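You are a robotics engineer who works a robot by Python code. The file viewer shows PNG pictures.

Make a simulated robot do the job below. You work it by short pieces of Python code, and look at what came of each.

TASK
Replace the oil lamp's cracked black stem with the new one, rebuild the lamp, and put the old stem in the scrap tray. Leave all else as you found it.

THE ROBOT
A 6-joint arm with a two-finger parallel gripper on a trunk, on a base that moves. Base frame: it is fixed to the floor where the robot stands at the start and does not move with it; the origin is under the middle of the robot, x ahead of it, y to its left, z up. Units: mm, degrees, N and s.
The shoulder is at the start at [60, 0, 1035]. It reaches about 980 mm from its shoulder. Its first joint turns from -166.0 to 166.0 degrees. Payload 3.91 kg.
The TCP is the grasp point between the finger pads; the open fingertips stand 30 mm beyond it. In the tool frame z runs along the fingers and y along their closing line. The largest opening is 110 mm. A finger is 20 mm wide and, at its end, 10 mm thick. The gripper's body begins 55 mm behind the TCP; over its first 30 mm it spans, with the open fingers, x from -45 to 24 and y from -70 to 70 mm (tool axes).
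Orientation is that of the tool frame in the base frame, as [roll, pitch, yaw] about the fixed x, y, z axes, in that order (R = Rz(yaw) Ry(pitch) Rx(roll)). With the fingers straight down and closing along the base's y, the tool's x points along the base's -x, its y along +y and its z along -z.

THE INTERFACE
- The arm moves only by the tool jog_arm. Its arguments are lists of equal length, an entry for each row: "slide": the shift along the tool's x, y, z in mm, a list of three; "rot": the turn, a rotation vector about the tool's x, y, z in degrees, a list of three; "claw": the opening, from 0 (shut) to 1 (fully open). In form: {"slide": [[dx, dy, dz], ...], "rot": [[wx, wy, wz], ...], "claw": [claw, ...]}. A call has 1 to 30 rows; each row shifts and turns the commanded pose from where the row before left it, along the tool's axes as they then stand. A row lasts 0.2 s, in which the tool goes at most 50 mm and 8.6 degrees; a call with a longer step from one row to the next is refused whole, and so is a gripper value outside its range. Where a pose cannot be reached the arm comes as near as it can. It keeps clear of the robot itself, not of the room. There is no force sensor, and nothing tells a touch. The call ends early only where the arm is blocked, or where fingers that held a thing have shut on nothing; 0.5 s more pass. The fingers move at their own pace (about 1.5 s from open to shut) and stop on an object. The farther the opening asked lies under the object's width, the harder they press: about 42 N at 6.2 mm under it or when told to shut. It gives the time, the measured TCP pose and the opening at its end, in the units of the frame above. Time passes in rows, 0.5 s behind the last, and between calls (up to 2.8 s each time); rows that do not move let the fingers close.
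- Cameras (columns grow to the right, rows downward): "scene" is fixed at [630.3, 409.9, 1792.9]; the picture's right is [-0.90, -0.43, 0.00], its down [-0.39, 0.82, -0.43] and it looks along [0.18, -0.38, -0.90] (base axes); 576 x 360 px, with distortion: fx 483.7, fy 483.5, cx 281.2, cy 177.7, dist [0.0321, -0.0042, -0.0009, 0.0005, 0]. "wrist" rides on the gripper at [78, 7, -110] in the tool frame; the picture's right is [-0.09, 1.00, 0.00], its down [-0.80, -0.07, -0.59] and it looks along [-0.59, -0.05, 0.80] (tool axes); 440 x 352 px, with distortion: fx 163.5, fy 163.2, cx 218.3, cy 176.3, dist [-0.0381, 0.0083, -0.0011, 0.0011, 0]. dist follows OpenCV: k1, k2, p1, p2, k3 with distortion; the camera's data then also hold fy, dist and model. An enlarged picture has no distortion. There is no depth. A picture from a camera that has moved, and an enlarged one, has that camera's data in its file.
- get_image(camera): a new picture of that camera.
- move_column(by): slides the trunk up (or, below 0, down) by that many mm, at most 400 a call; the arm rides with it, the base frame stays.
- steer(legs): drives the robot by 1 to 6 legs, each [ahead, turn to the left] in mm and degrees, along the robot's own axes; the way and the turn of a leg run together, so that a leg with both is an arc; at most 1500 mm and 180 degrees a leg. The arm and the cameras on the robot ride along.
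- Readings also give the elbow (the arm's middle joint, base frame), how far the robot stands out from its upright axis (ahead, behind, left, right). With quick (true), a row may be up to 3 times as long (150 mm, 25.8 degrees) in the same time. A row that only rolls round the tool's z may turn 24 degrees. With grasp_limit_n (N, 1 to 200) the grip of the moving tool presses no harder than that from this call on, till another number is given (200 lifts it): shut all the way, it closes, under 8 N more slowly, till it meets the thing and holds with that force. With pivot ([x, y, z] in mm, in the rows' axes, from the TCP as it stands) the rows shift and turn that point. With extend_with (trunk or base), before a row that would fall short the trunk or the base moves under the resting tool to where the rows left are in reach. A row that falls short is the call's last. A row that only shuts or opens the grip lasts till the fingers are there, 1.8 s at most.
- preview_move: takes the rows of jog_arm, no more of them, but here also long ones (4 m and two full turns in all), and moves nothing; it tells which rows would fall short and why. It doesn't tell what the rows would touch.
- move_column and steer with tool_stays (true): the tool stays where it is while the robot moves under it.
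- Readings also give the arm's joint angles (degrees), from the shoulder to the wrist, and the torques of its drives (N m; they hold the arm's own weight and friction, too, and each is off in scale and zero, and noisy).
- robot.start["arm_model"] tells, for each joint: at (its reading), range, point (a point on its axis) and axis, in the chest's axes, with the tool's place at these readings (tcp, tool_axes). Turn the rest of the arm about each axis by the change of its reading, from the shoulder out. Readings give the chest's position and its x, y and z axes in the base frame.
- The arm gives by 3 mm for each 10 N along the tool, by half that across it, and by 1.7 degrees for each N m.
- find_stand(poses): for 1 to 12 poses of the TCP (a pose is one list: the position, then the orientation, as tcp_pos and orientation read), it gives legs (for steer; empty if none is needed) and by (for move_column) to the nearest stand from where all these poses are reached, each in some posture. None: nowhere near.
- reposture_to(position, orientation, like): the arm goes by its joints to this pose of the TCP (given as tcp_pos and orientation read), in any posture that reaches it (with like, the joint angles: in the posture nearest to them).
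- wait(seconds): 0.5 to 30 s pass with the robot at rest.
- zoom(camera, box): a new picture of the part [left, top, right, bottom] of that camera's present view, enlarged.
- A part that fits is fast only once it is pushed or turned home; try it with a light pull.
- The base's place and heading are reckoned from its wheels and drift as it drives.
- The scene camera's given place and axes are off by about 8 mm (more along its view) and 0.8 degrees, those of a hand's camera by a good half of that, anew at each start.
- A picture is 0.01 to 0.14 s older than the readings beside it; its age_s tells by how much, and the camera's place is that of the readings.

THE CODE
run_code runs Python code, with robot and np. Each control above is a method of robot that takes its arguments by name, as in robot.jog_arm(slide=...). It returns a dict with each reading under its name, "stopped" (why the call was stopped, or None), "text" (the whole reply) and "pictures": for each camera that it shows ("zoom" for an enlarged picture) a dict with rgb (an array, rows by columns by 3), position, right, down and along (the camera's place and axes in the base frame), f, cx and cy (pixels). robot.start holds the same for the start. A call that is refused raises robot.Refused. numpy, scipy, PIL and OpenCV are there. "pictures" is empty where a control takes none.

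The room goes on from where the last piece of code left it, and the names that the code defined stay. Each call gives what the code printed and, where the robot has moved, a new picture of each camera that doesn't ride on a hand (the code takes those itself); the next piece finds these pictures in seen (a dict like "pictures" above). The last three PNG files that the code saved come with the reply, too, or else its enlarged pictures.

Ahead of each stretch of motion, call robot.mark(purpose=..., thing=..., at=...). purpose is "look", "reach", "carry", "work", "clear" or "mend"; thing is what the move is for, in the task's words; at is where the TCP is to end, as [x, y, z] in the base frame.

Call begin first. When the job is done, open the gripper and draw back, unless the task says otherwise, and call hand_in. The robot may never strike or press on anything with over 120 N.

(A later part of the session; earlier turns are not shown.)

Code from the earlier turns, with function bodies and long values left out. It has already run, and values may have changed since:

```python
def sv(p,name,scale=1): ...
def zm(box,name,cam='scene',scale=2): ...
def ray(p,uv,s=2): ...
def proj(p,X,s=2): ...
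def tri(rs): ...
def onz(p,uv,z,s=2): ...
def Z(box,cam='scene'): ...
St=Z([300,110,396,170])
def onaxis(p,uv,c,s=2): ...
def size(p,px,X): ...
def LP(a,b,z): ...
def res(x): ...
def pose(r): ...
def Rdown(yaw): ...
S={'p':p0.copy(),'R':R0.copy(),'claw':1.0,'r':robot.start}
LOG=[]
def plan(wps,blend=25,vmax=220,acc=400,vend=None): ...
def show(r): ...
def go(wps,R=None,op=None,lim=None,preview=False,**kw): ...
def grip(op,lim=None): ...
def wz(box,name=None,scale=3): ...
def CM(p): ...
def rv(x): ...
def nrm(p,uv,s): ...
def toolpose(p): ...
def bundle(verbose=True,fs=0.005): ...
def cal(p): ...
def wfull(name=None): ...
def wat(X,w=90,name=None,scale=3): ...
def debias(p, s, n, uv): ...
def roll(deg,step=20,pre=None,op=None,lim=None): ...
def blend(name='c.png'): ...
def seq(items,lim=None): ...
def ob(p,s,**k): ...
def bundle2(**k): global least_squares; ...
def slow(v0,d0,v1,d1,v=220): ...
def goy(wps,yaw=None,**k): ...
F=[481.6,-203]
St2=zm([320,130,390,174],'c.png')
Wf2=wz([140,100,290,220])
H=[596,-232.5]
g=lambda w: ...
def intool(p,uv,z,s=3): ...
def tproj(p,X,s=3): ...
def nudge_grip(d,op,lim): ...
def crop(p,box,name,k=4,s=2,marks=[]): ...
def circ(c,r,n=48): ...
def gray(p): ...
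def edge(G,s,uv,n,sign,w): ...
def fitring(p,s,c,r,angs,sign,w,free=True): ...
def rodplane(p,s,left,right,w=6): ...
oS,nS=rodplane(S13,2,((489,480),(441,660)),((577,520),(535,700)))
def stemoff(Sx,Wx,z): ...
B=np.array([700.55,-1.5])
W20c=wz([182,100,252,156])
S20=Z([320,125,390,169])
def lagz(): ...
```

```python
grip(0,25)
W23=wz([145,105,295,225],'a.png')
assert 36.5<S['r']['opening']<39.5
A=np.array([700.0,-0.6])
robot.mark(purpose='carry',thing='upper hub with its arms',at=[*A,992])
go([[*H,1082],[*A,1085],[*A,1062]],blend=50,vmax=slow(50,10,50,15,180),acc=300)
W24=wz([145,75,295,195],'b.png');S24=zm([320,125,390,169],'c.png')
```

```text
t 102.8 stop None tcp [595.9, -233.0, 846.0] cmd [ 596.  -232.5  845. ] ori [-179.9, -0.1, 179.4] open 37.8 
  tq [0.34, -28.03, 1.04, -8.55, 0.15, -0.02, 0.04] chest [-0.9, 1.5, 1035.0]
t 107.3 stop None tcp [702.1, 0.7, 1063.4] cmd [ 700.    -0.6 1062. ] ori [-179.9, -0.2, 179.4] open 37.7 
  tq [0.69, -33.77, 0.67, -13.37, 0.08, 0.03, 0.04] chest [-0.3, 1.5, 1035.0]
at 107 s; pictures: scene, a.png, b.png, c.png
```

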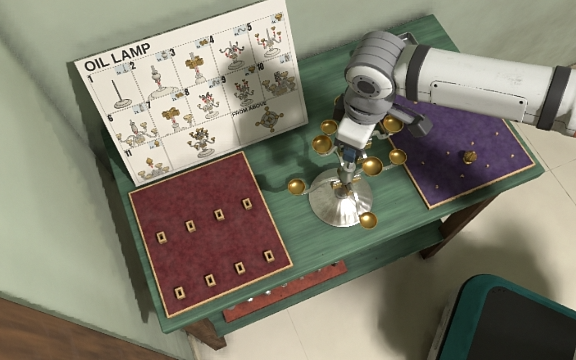

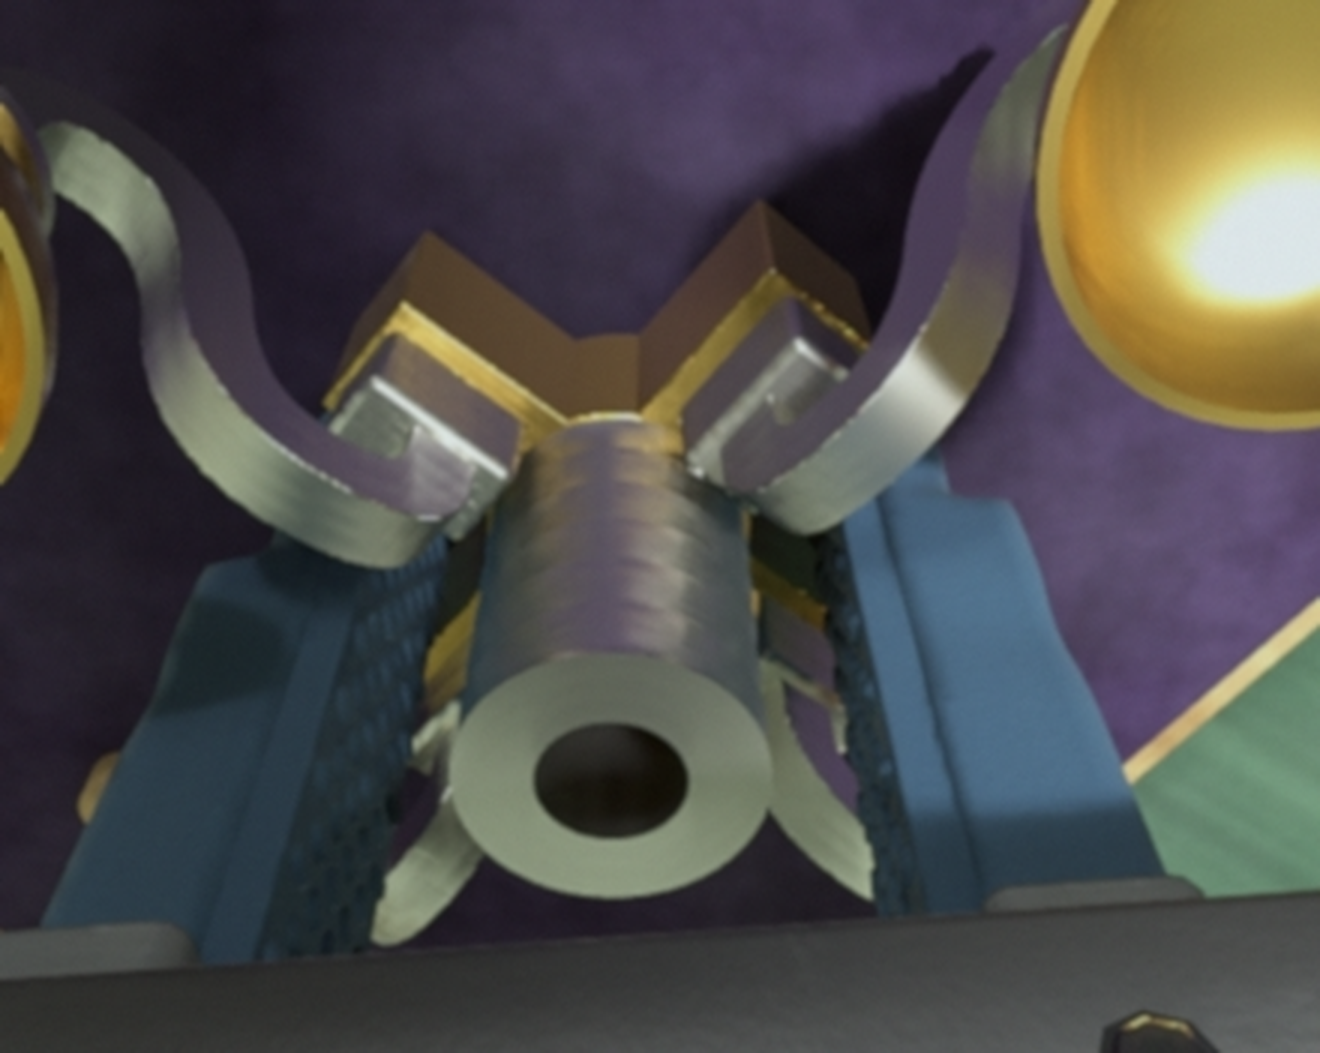

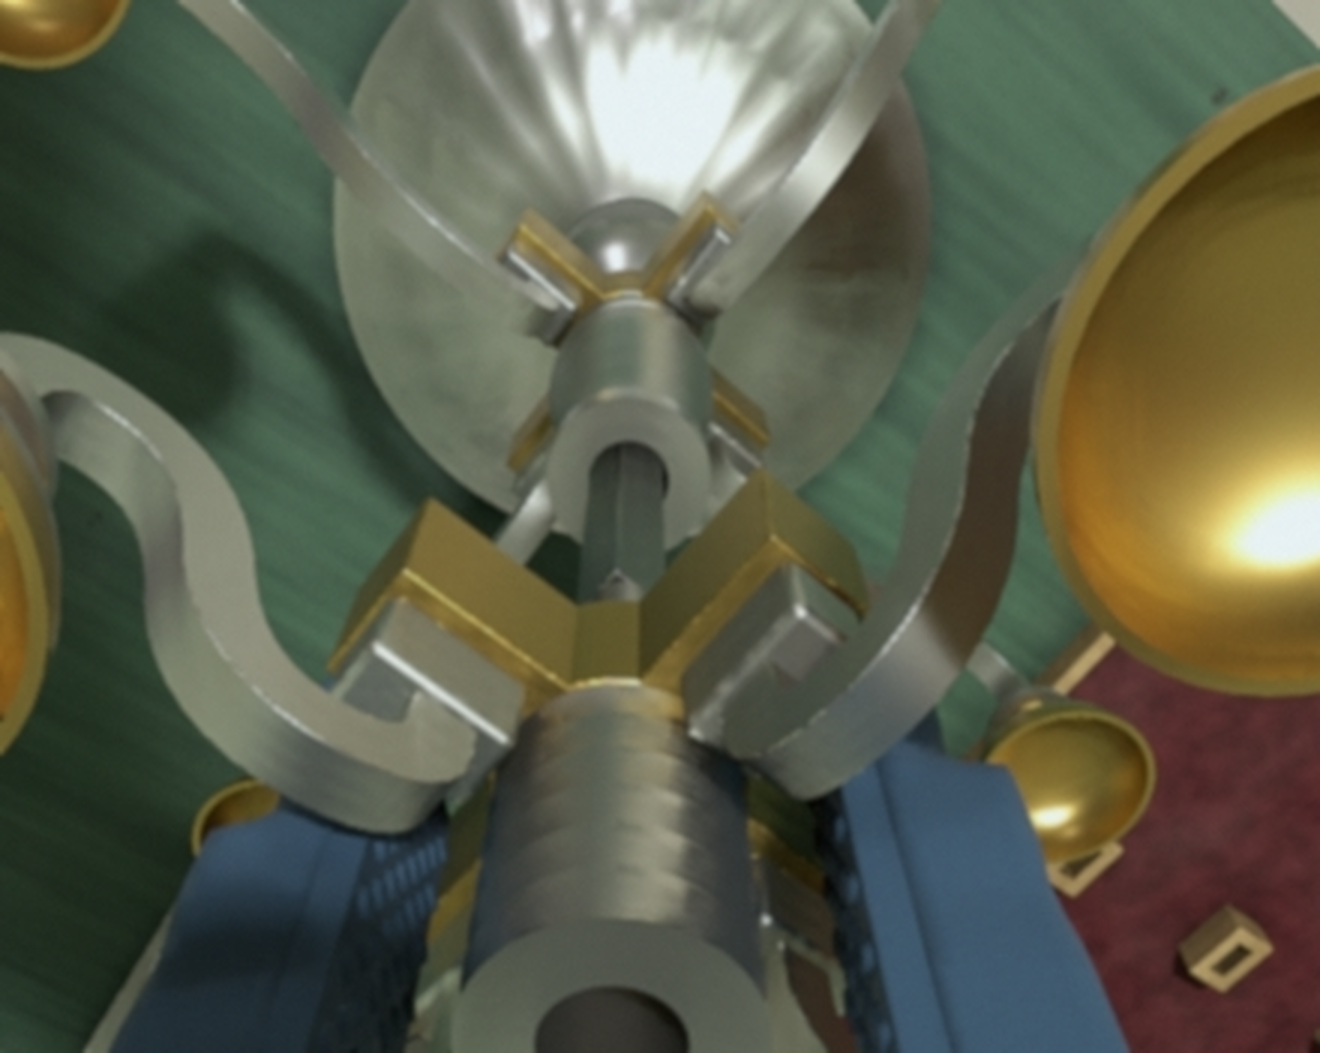

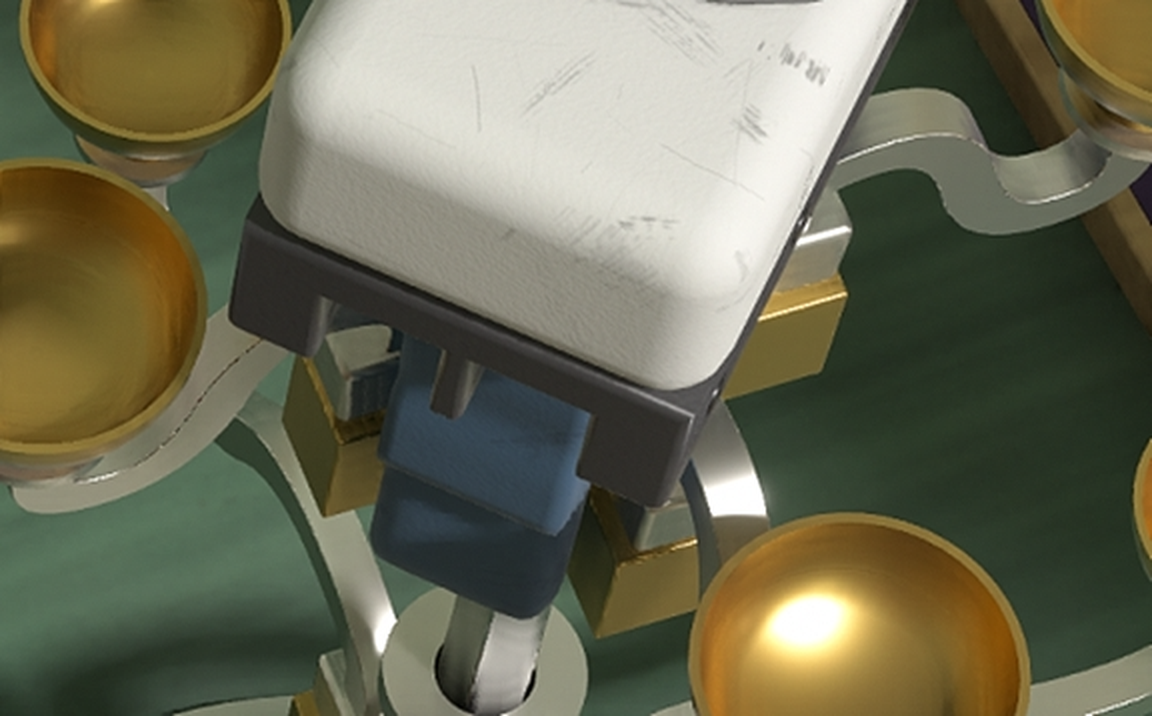

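```python
q0=cal(St2);ref=[onz(q0,u,959.4) for u in((275,699),(738,560))]
def huboff(Sx,uv,z,Wx,E):
    q=cal(Sx);now=[onz(q,u,z) for u in uv];dS=(np.mean(now,0)-np.mean(ref,0))@nS
    print('scene',np.array(now)-ref,dS)
    q=cal(Wx);pt,Rt=q['tool'];a,b=[intool(Wx,u,33.7) for u in((429,497),(763,468))];print(a,b)
    m=(a+b)/2+[-24.9,0,0];oW,nW=rodplane(Wx,3,*E,6);dW=(pt+Rt@m-oW)@nW
    d=np.linalg.solve(np.array([nS[:2],nW[:2]]),[dS,dW]);print('offset',d);return d
d=huboff(S24,((326,517),(821,372)),1029.3,W24,(((587,500),(581,590)),((664,500),(664,570))))
print(intool(W24,(617,569),1063-1004.7),intool(W24,(628,478),1063-959.3))
```

```text
scene [[ 0.97  1.54 69.9 ]
 [ 1.06  1.88 69.9 ]] 0.7209437388092345
[ 25.56 -16.05  33.7 ] [25.28 16.46 33.7 ]
[586.5  500.   576.77 590.   662.26 500.   665.04 570.  ]
offset [0.66 0.39]
[ 6.13 -0.05 58.3 ] [  1.08   0.43 103.7 ]
at 107 s; pictures: none, as the robot has not moved
```

```python
A=A-[.5,.35]
def free(th=-11.5): return S['r']['joint torques'][3]<th
go([[*A,1058],[*A,1052]],vmax=20,blend=1);lagz()
if free():
    go([[*A,1033.5]],vmax=slow(30,5,12,9,30));lagz()
    if free():
        go([[*A,1013]],vmax=slow(30,5,15,10,30));lagz()
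W25=wz([145,105,295,225],'a.png');blend()
```

```text
t 108.3 stop None tcp [700.5, -0.6, 1053.1] cmd [ 699.5    -0.95 1052.  ] ori [-179.9, -0.1, 179.4] open 37.7 
  tq [0.63, -33.75, 0.85, -13.29, 0.08, 0.01, -0.01] chest [-0.3, 1.5, 1035.0]
lag 1.099999999999909
t 109.8 stop None tcp [700.5, -0.1, 1034.0] cmd [ 699.5    -0.95 1033.5 ] ori [-179.9, -0.2, 179.4] open 37.7 
  tq [0.94, -33.46, 0.9, -13.82, 0.04, 0.07, 0.0] chest [-0.3, 1.6, 1035.0]
lag 0.5
t 111.4 stop None tcp [700.1, -1.2, 1013.9] cmd [ 699.5    -0.95 1013.  ] ori [-179.9, -0.2, 179.4] open 37.7 
  tq [0.85, -33.45, 0.9, -13.29, -0.1, 0.01, 0.03] chest [-0.3, 1.6, 1035.0]
lag 0.8999999999999773
at 111 s; pictures: scene, a.png, c.png
```

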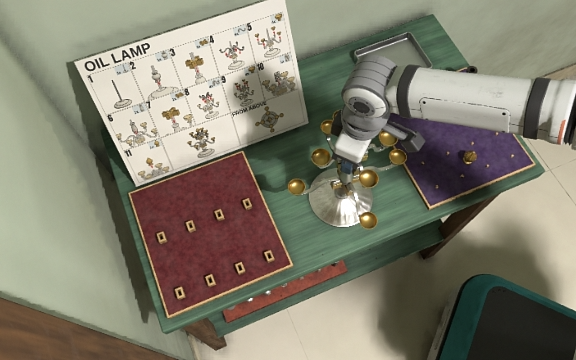

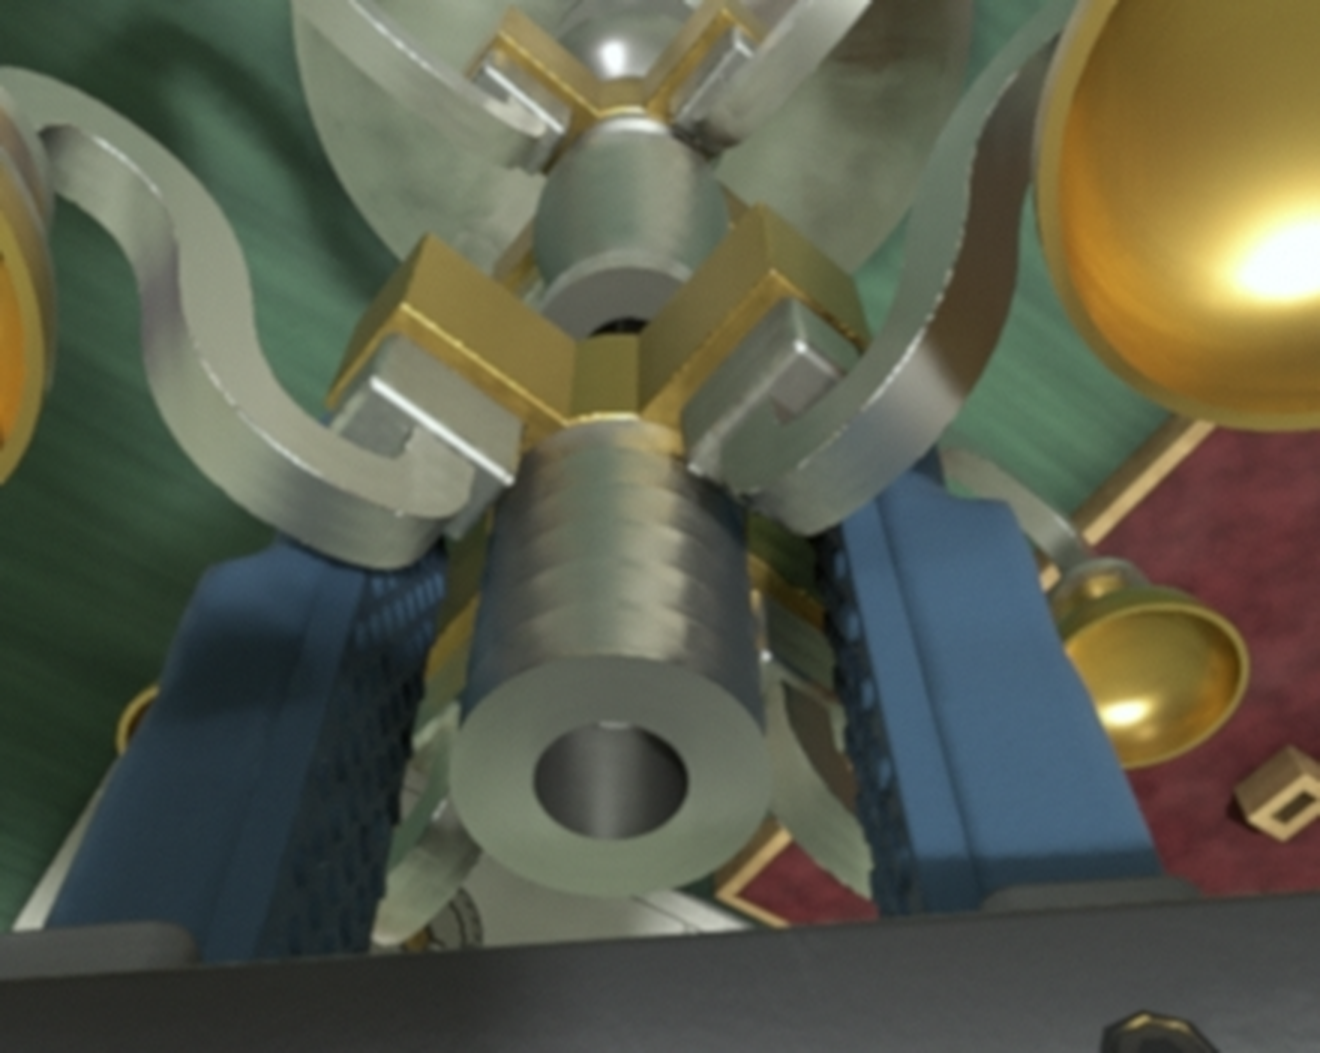

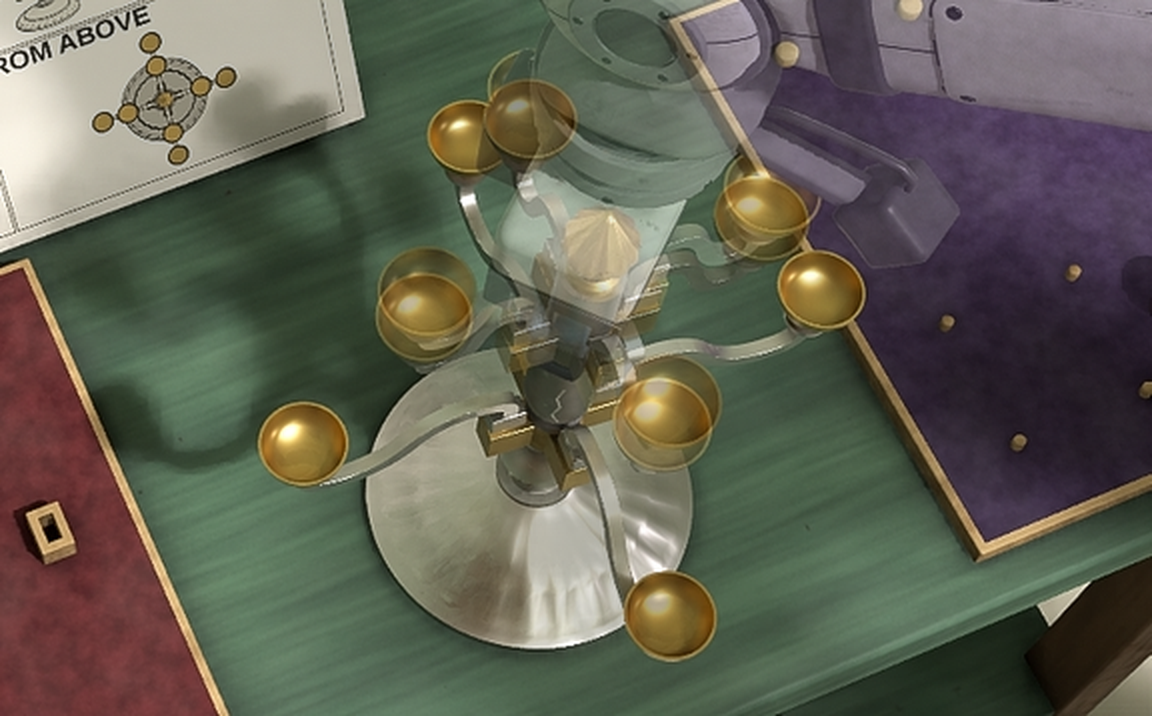

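```python
A=np.array([699.8,-0.6])
go([[*A,989.8]],vmax=slow(30,5,14,7,35));lagz()
W26=wz([145,105,295,225],'a.png');blend()
```

```text
t 112.7 stop None tcp [700.8, 0.1, 992.5] cmd [699.8  -0.6 989.8] ori [-179.9, -0.1, 179.4] open 37.7 
  tq [0.7, -28.42, 0.95, -10.74, 0.11, -0.36, -0.01] chest [-1.0, 1.5, 1035.1]
lag 2.7000000000000455
at 113 s; pictures: scene, a.png, c.png
```

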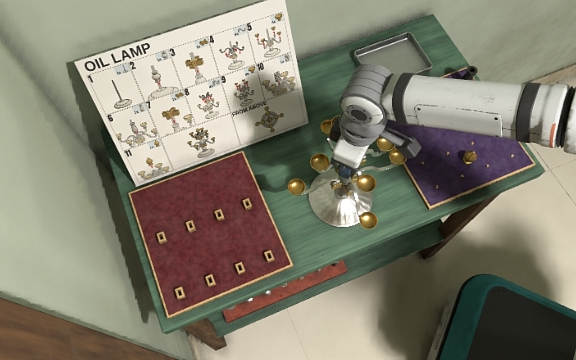

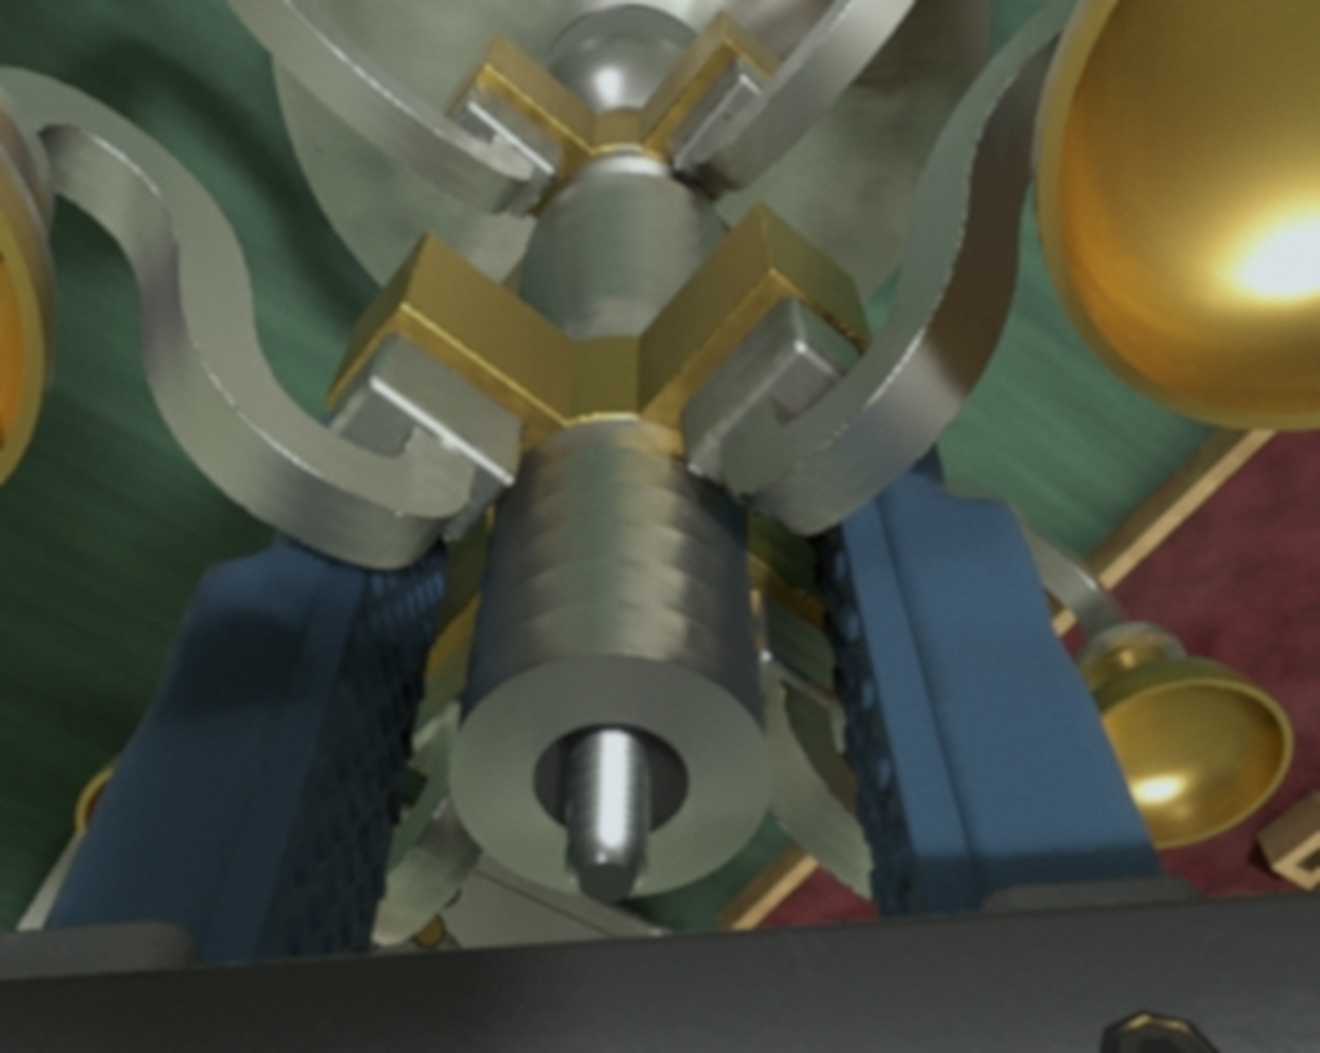

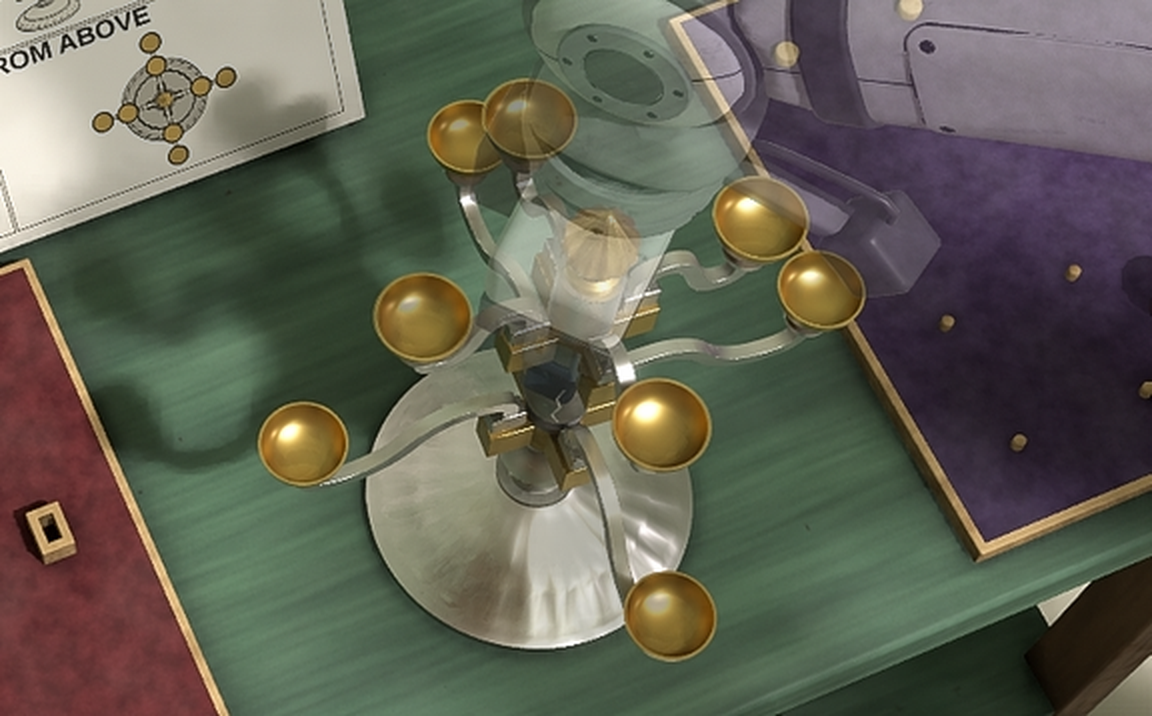

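```python
def gor(wps,yaw,when,op=None,preview=False,**kw):
    Q=plan(wps,**kw);P=np.vstack([S['p'],Q]);ok=np.array([when(P[i]) and when(P[i+1]) for i in range(len(Q))])
    st=(yaw-S['yaw'])/ok.sum();print('rows',len(Q),'deg/row',st)
    assert abs(st)<8.55
    y=S['yaw'];sl=[];ro=[];cl=[];c=S['claw']
    for i in range(len(Q)):
        sl.append((Rdown(y).T@(P[i+1]-P[i])).tolist());ro.append([0,0,-st*float(ok[i])]);y+=st*ok[i]
        if ok[i] and op is not None: c=op/110
        cl.append(c)
    if preview: print(robot.preview_move(slide=sl,rot=ro,claw=cl)['text']);return
    r=robot.jog_arm(slide=sl,rot=ro,claw=cl);S.update(p=P[-1].copy(),yaw=yaw,R=Rdown(yaw),claw=c,r=r);LOG.append((S['p'].copy(),S['R'],r));show(r)
    if r['stopped']: print(r['text']); raise RuntimeError('stopped')
args=dict(wps=[[*A,1105],[520,-168,1080],[*F,980],[*F,854.3]],yaw=60,when=lambda p:p[2]>1058 or (p[0]<650 and p[2]>885),op=42,blend=40,vmax=slow(90,45,70,20))
gor(preview=True,**args)
robot.mark(purpose='clear',thing='upper hub with its arms',at=[*A,1080])
grip(48)
robot.mark(purpose='reach',thing='finial',at=[*F,854.3])
gor(**args)
Wf3=wz([140,100,290,220],'a.png');sv(Wf2,'b.png',3);St3=zm([320,130,390,174],'c.png')
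```

```text
rows 18 deg/row 6.07
every row is in reach
t 113.8 stop None tcp [699.9, 0.1, 990.5] cmd [699.8  -0.6 989.8] ori [-179.9, -0.1, 179.4] open 47.5 
  tq [0.56, -29.67, 0.95, -10.14, 0.06, 0.07, 0.06] chest [-0.7, 1.5, 1035.0]
rows 18 deg/row 6.07
t 118.4 stop None tcp [482.4, -202.5, 854.3] cmd [ 481.6 -203.   854.3] ori [-179.9, 0.0, -120.1] open 41.6 
  tq [0.45, -22.29, 0.98, -6.88, 0.04, -0.02, 0.09] chest [-0.9, 1.5, 1035.0]
at 118 s; pictures: scene, a.png, b.png, c.png
```

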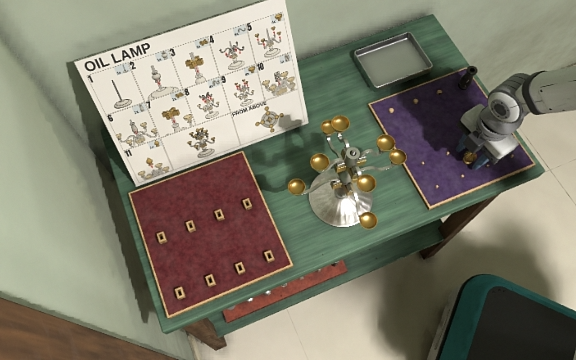

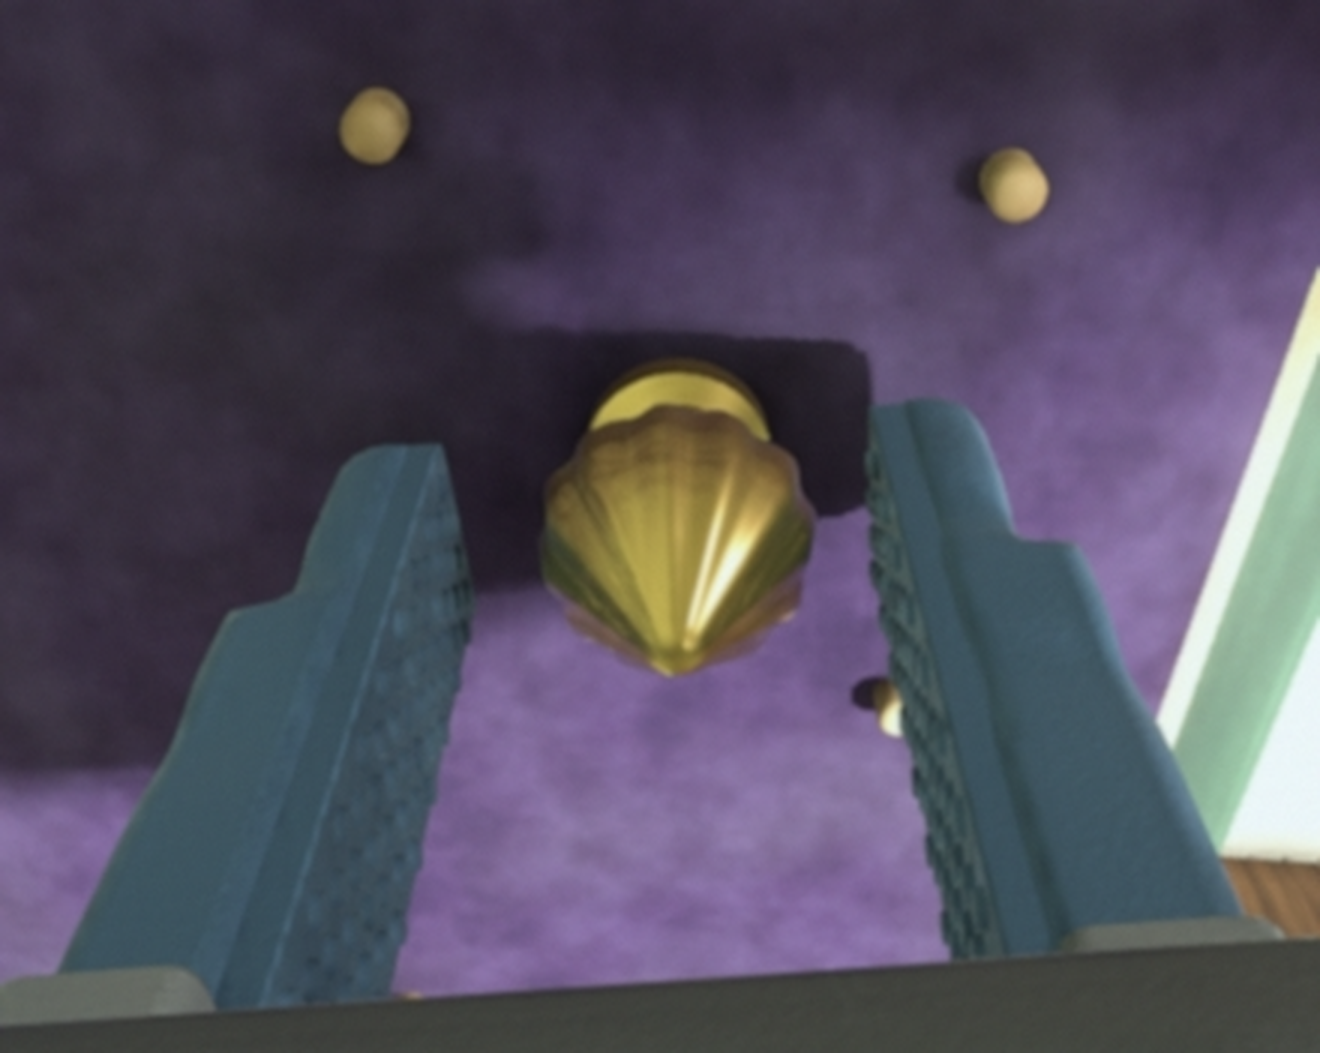

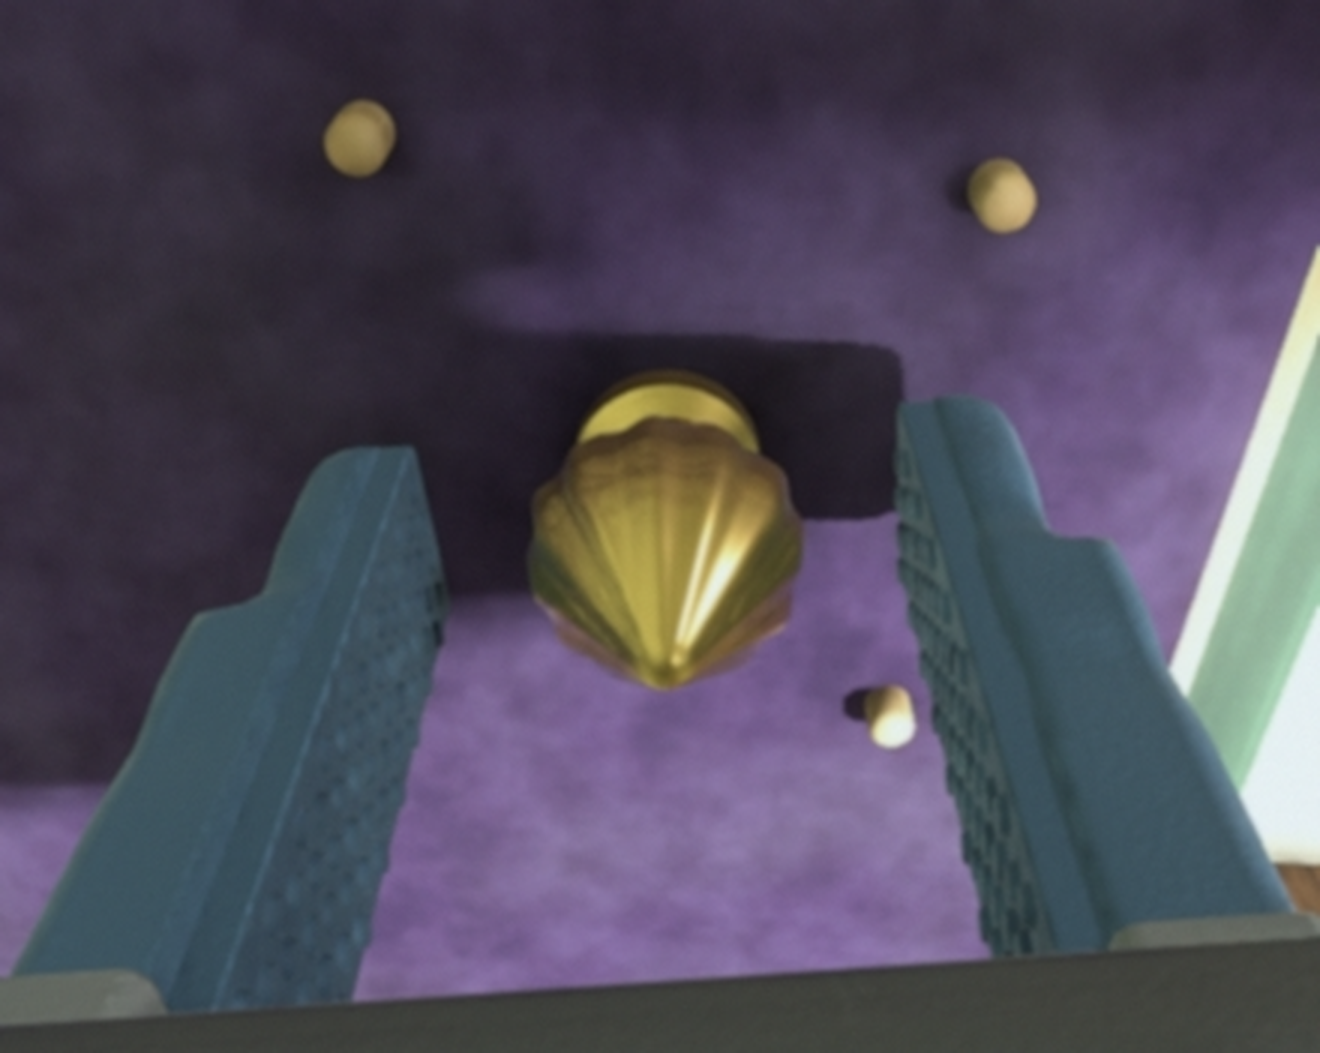

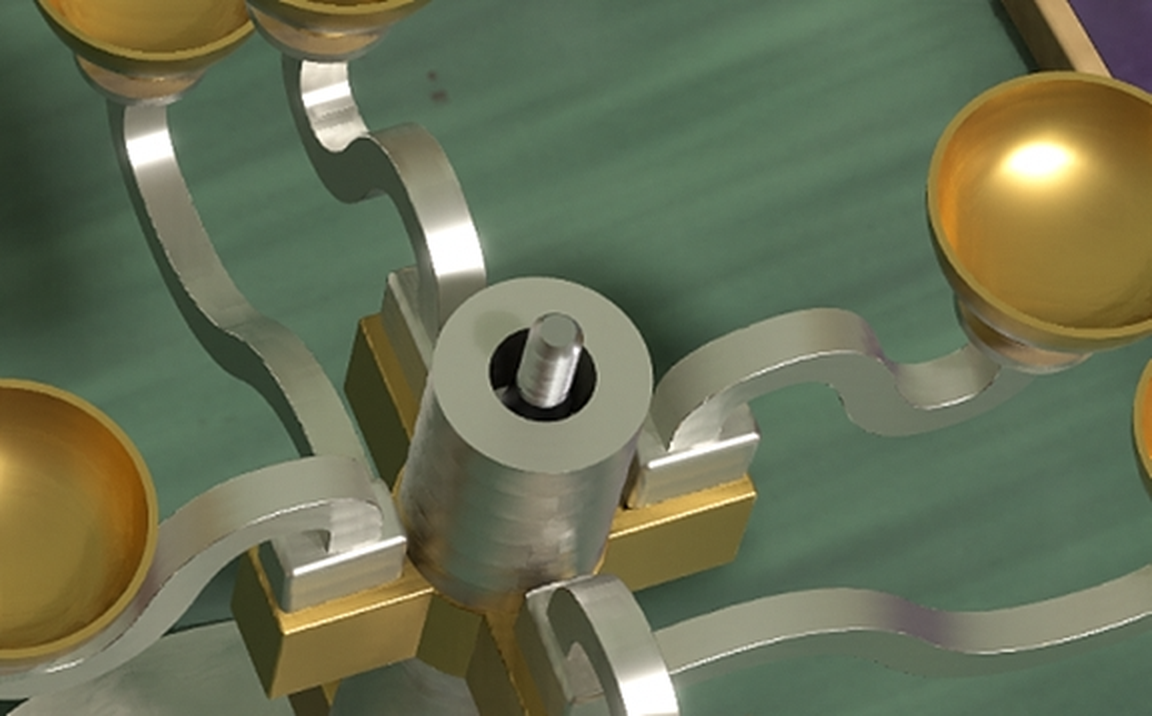

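```python
a=intool(Wf3,(677,674),-0.6);b=intool(Wf3,(660,698),-1.0);a2=intool(Wf3,(680,373),39);b2=intool(Wf3,(665,392),38.6);print(a,b,a2,b2)
dt=((a-b)+(a2-b2))/2;dt[2]=0;d=S['R']@dt;print(dt,d)
go([S['p']+d],vmax=20)
Wf4=wz([140,100,290,220],'a.png')
```

```text
[ 0.84  1.58 -0.6 ] [-1.3  -0.13 -1.  ] [11.23  2.79 39.  ] [ 9.41  1.02 38.6 ]
[1.98 1.74 0.  ] [-2.5  -0.84  0.  ]
t 118.9 stop None tcp [479.8, -203.9, 853.8] cmd [ 479.1  -203.84  854.3 ] ori [-179.9, 0.1, -120.1] open 41.6 
  tq [0.87, -23.5, 0.83, -6.42, 0.17, -0.04, 0.02] chest [-0.9, 1.5, 1035.0]
at 119 s; pictures: scene, a.png
```

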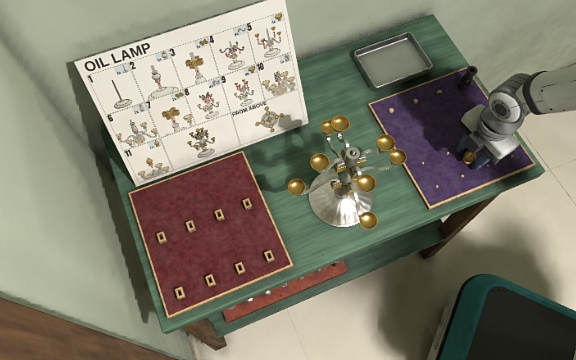

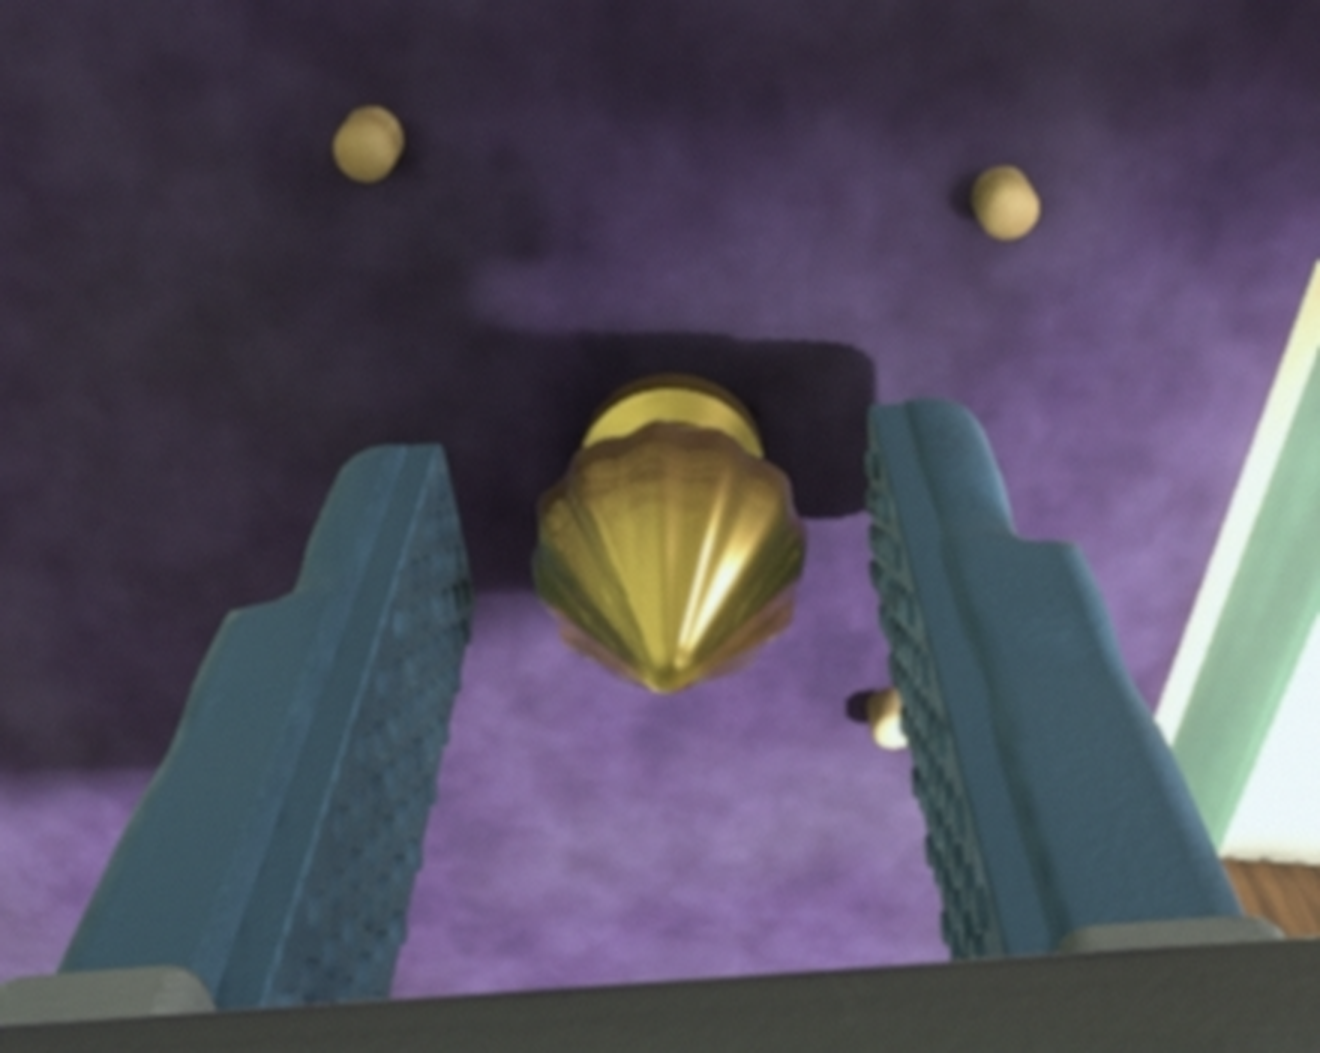

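```python
grip(0,20)
Wf5=wz([140,100,290,220],'a.png')
assert 25<S['r']['opening']<28
F2=S['p'][:2].copy();A=np.array([699.6,-0.5])
args=dict(wps=[[*F2,980],[520,-168,1090],[*A,1105],[*A,1070]],yaw=164,when=lambda p:p[2]>860,blend=35,vmax=slow(70,10,50,15))
gor(preview=True,**args)
robot.mark(purpose='carry',thing='finial',at=[*A,1058])
gor(**args)
W27=wz([140,100,290,220],'b.png');S27=zm([320,125,390,169],'c.png')
```

```text
t 120.4 stop None tcp [481.6, -202.5, 853.2] cmd [ 479.1  -203.84  854.3 ] ori [-179.8, 0.0, -119.9] open 26.3 
  tq [1.01, -23.19, 0.95, -6.32, 0.21, 0.05, -0.05] chest [-0.8, 1.5, 1035.0]
rows 16 deg/row 6.933333333333334
every row is in reach
rows 16 deg/row 6.933333333333334
t 124.1 stop None tcp [701.4, -0.5, 1069.1] cmd [ 699.6   -0.5 1070. ] ori [-179.9, 0.0, -16.1] open 26.3 
  tq [0.4, -30.1, 0.93, -10.68, -0.01, -0.03, 0.1] chest [-0.7, 1.6, 1035.0]
at 124 s; pictures: scene, a.png, b.png, c.png
```

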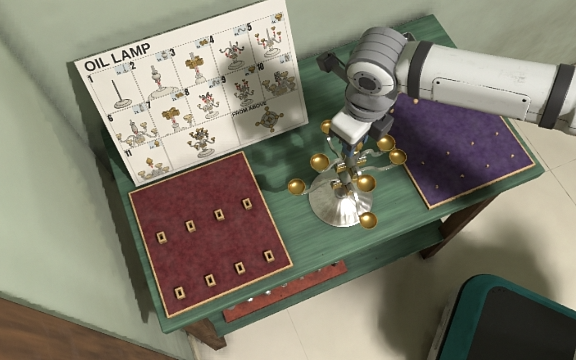

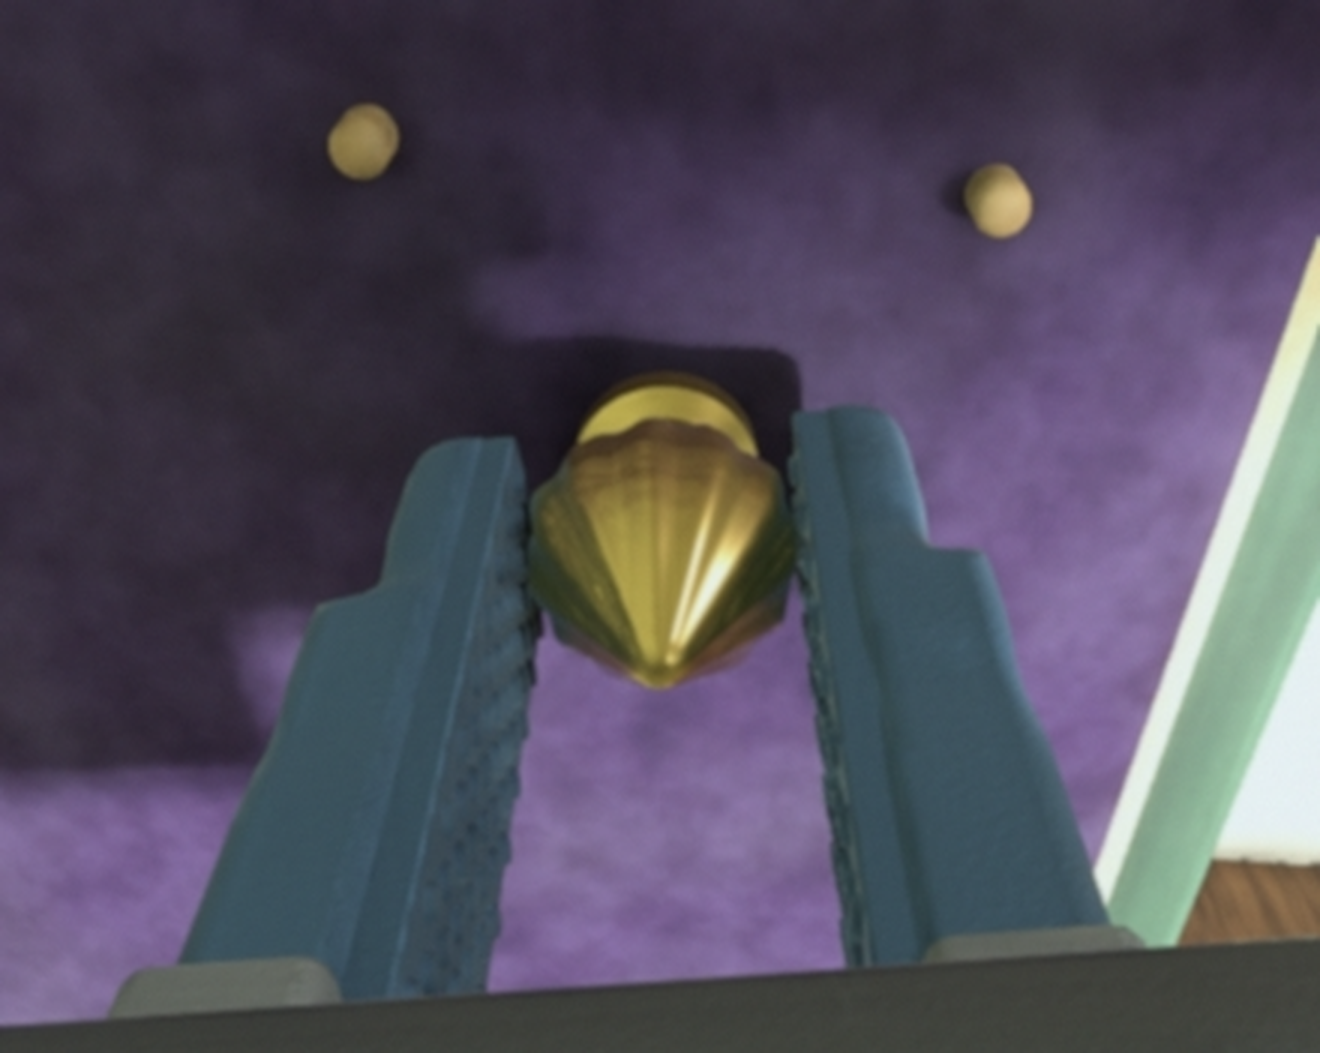

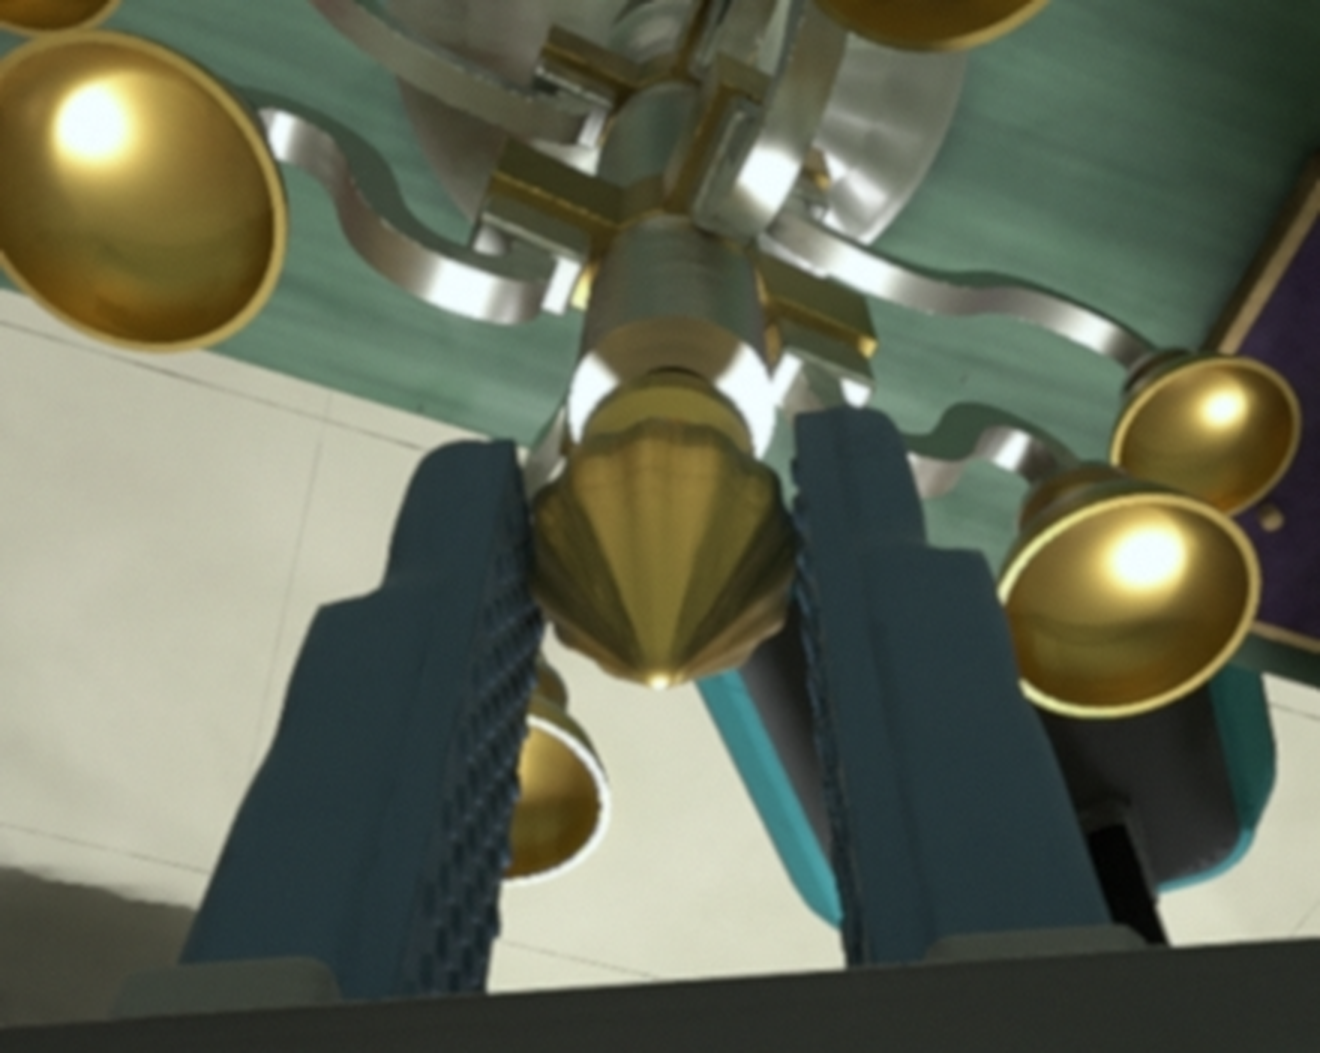

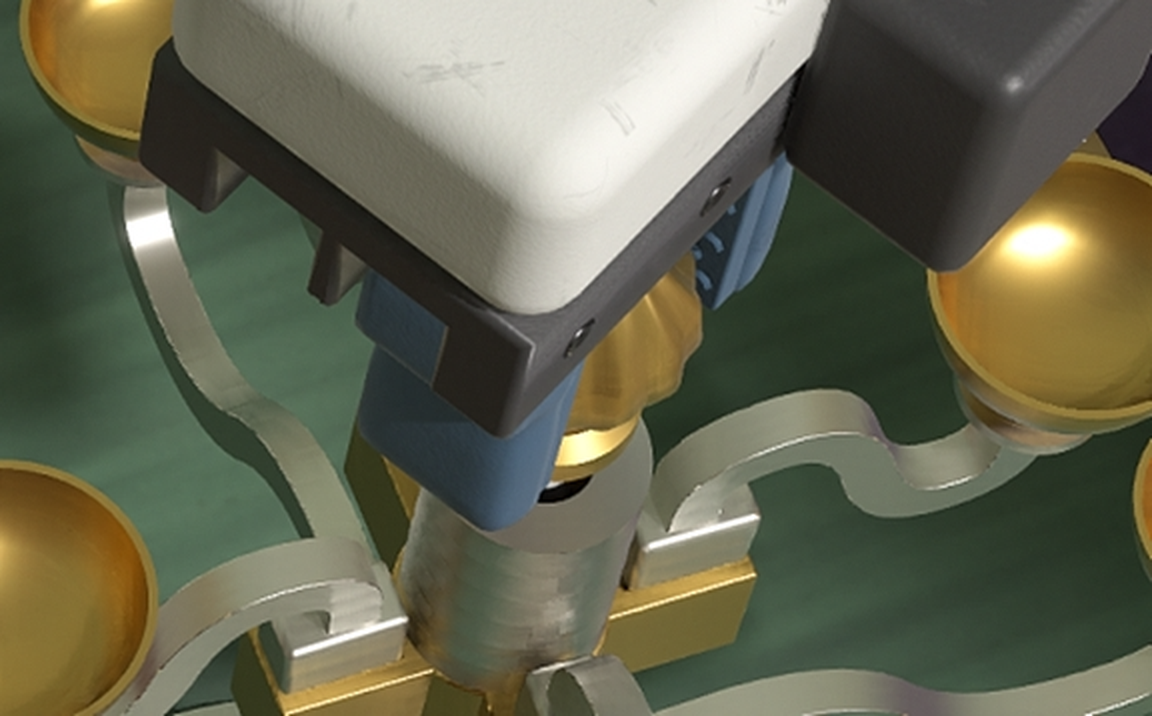

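```python
q=cal(S27)
print('finger',(onz(q,(494,529),1039.3)-onz(q,(487,592),1025.2)),(onz(q,(494,529),1039.3)-onz(q,(487,592),1025.2))@nS)
print('body',(onz(q,(532,345),1137)-onz(q,(529,421),1123))@nS)
c0_,r0_,e=fitring(St,2,[700,0.2,1016.5],9.6,np.arange(40,150,5),-1,5);print(c0_,r0_,e,(c0_-oS)@nS)
W27c=wz([180,120,250,176],'a.png')
crop(q,[480,360,700,540],'b.png',marks=[(proj(q,circ([700.25,0.17,1026.5],r0_)),'red'),(proj(q,circ([700.25,0.17,1030],r0_)),'blue')])
q1=cal(St);crop(q1,[540,450,740,610],'c.png',marks=[(proj(q1,circ([700.1,0.17,1013.1],r0_)),'red'),(proj(q1,circ([700.1,0.17,1016.6],r0_)),'blue')])
```

```text
finger [ 1.13 -0.06 14.1 ] 0.987951098643188
body 1.5351803162415953
[ 699.99   -0.14 1016.5 ] 10.065084368986485 0.038812689055584826 -0.26834581504550226
at 124 s; pictures: a.png, b.png, c.png
```

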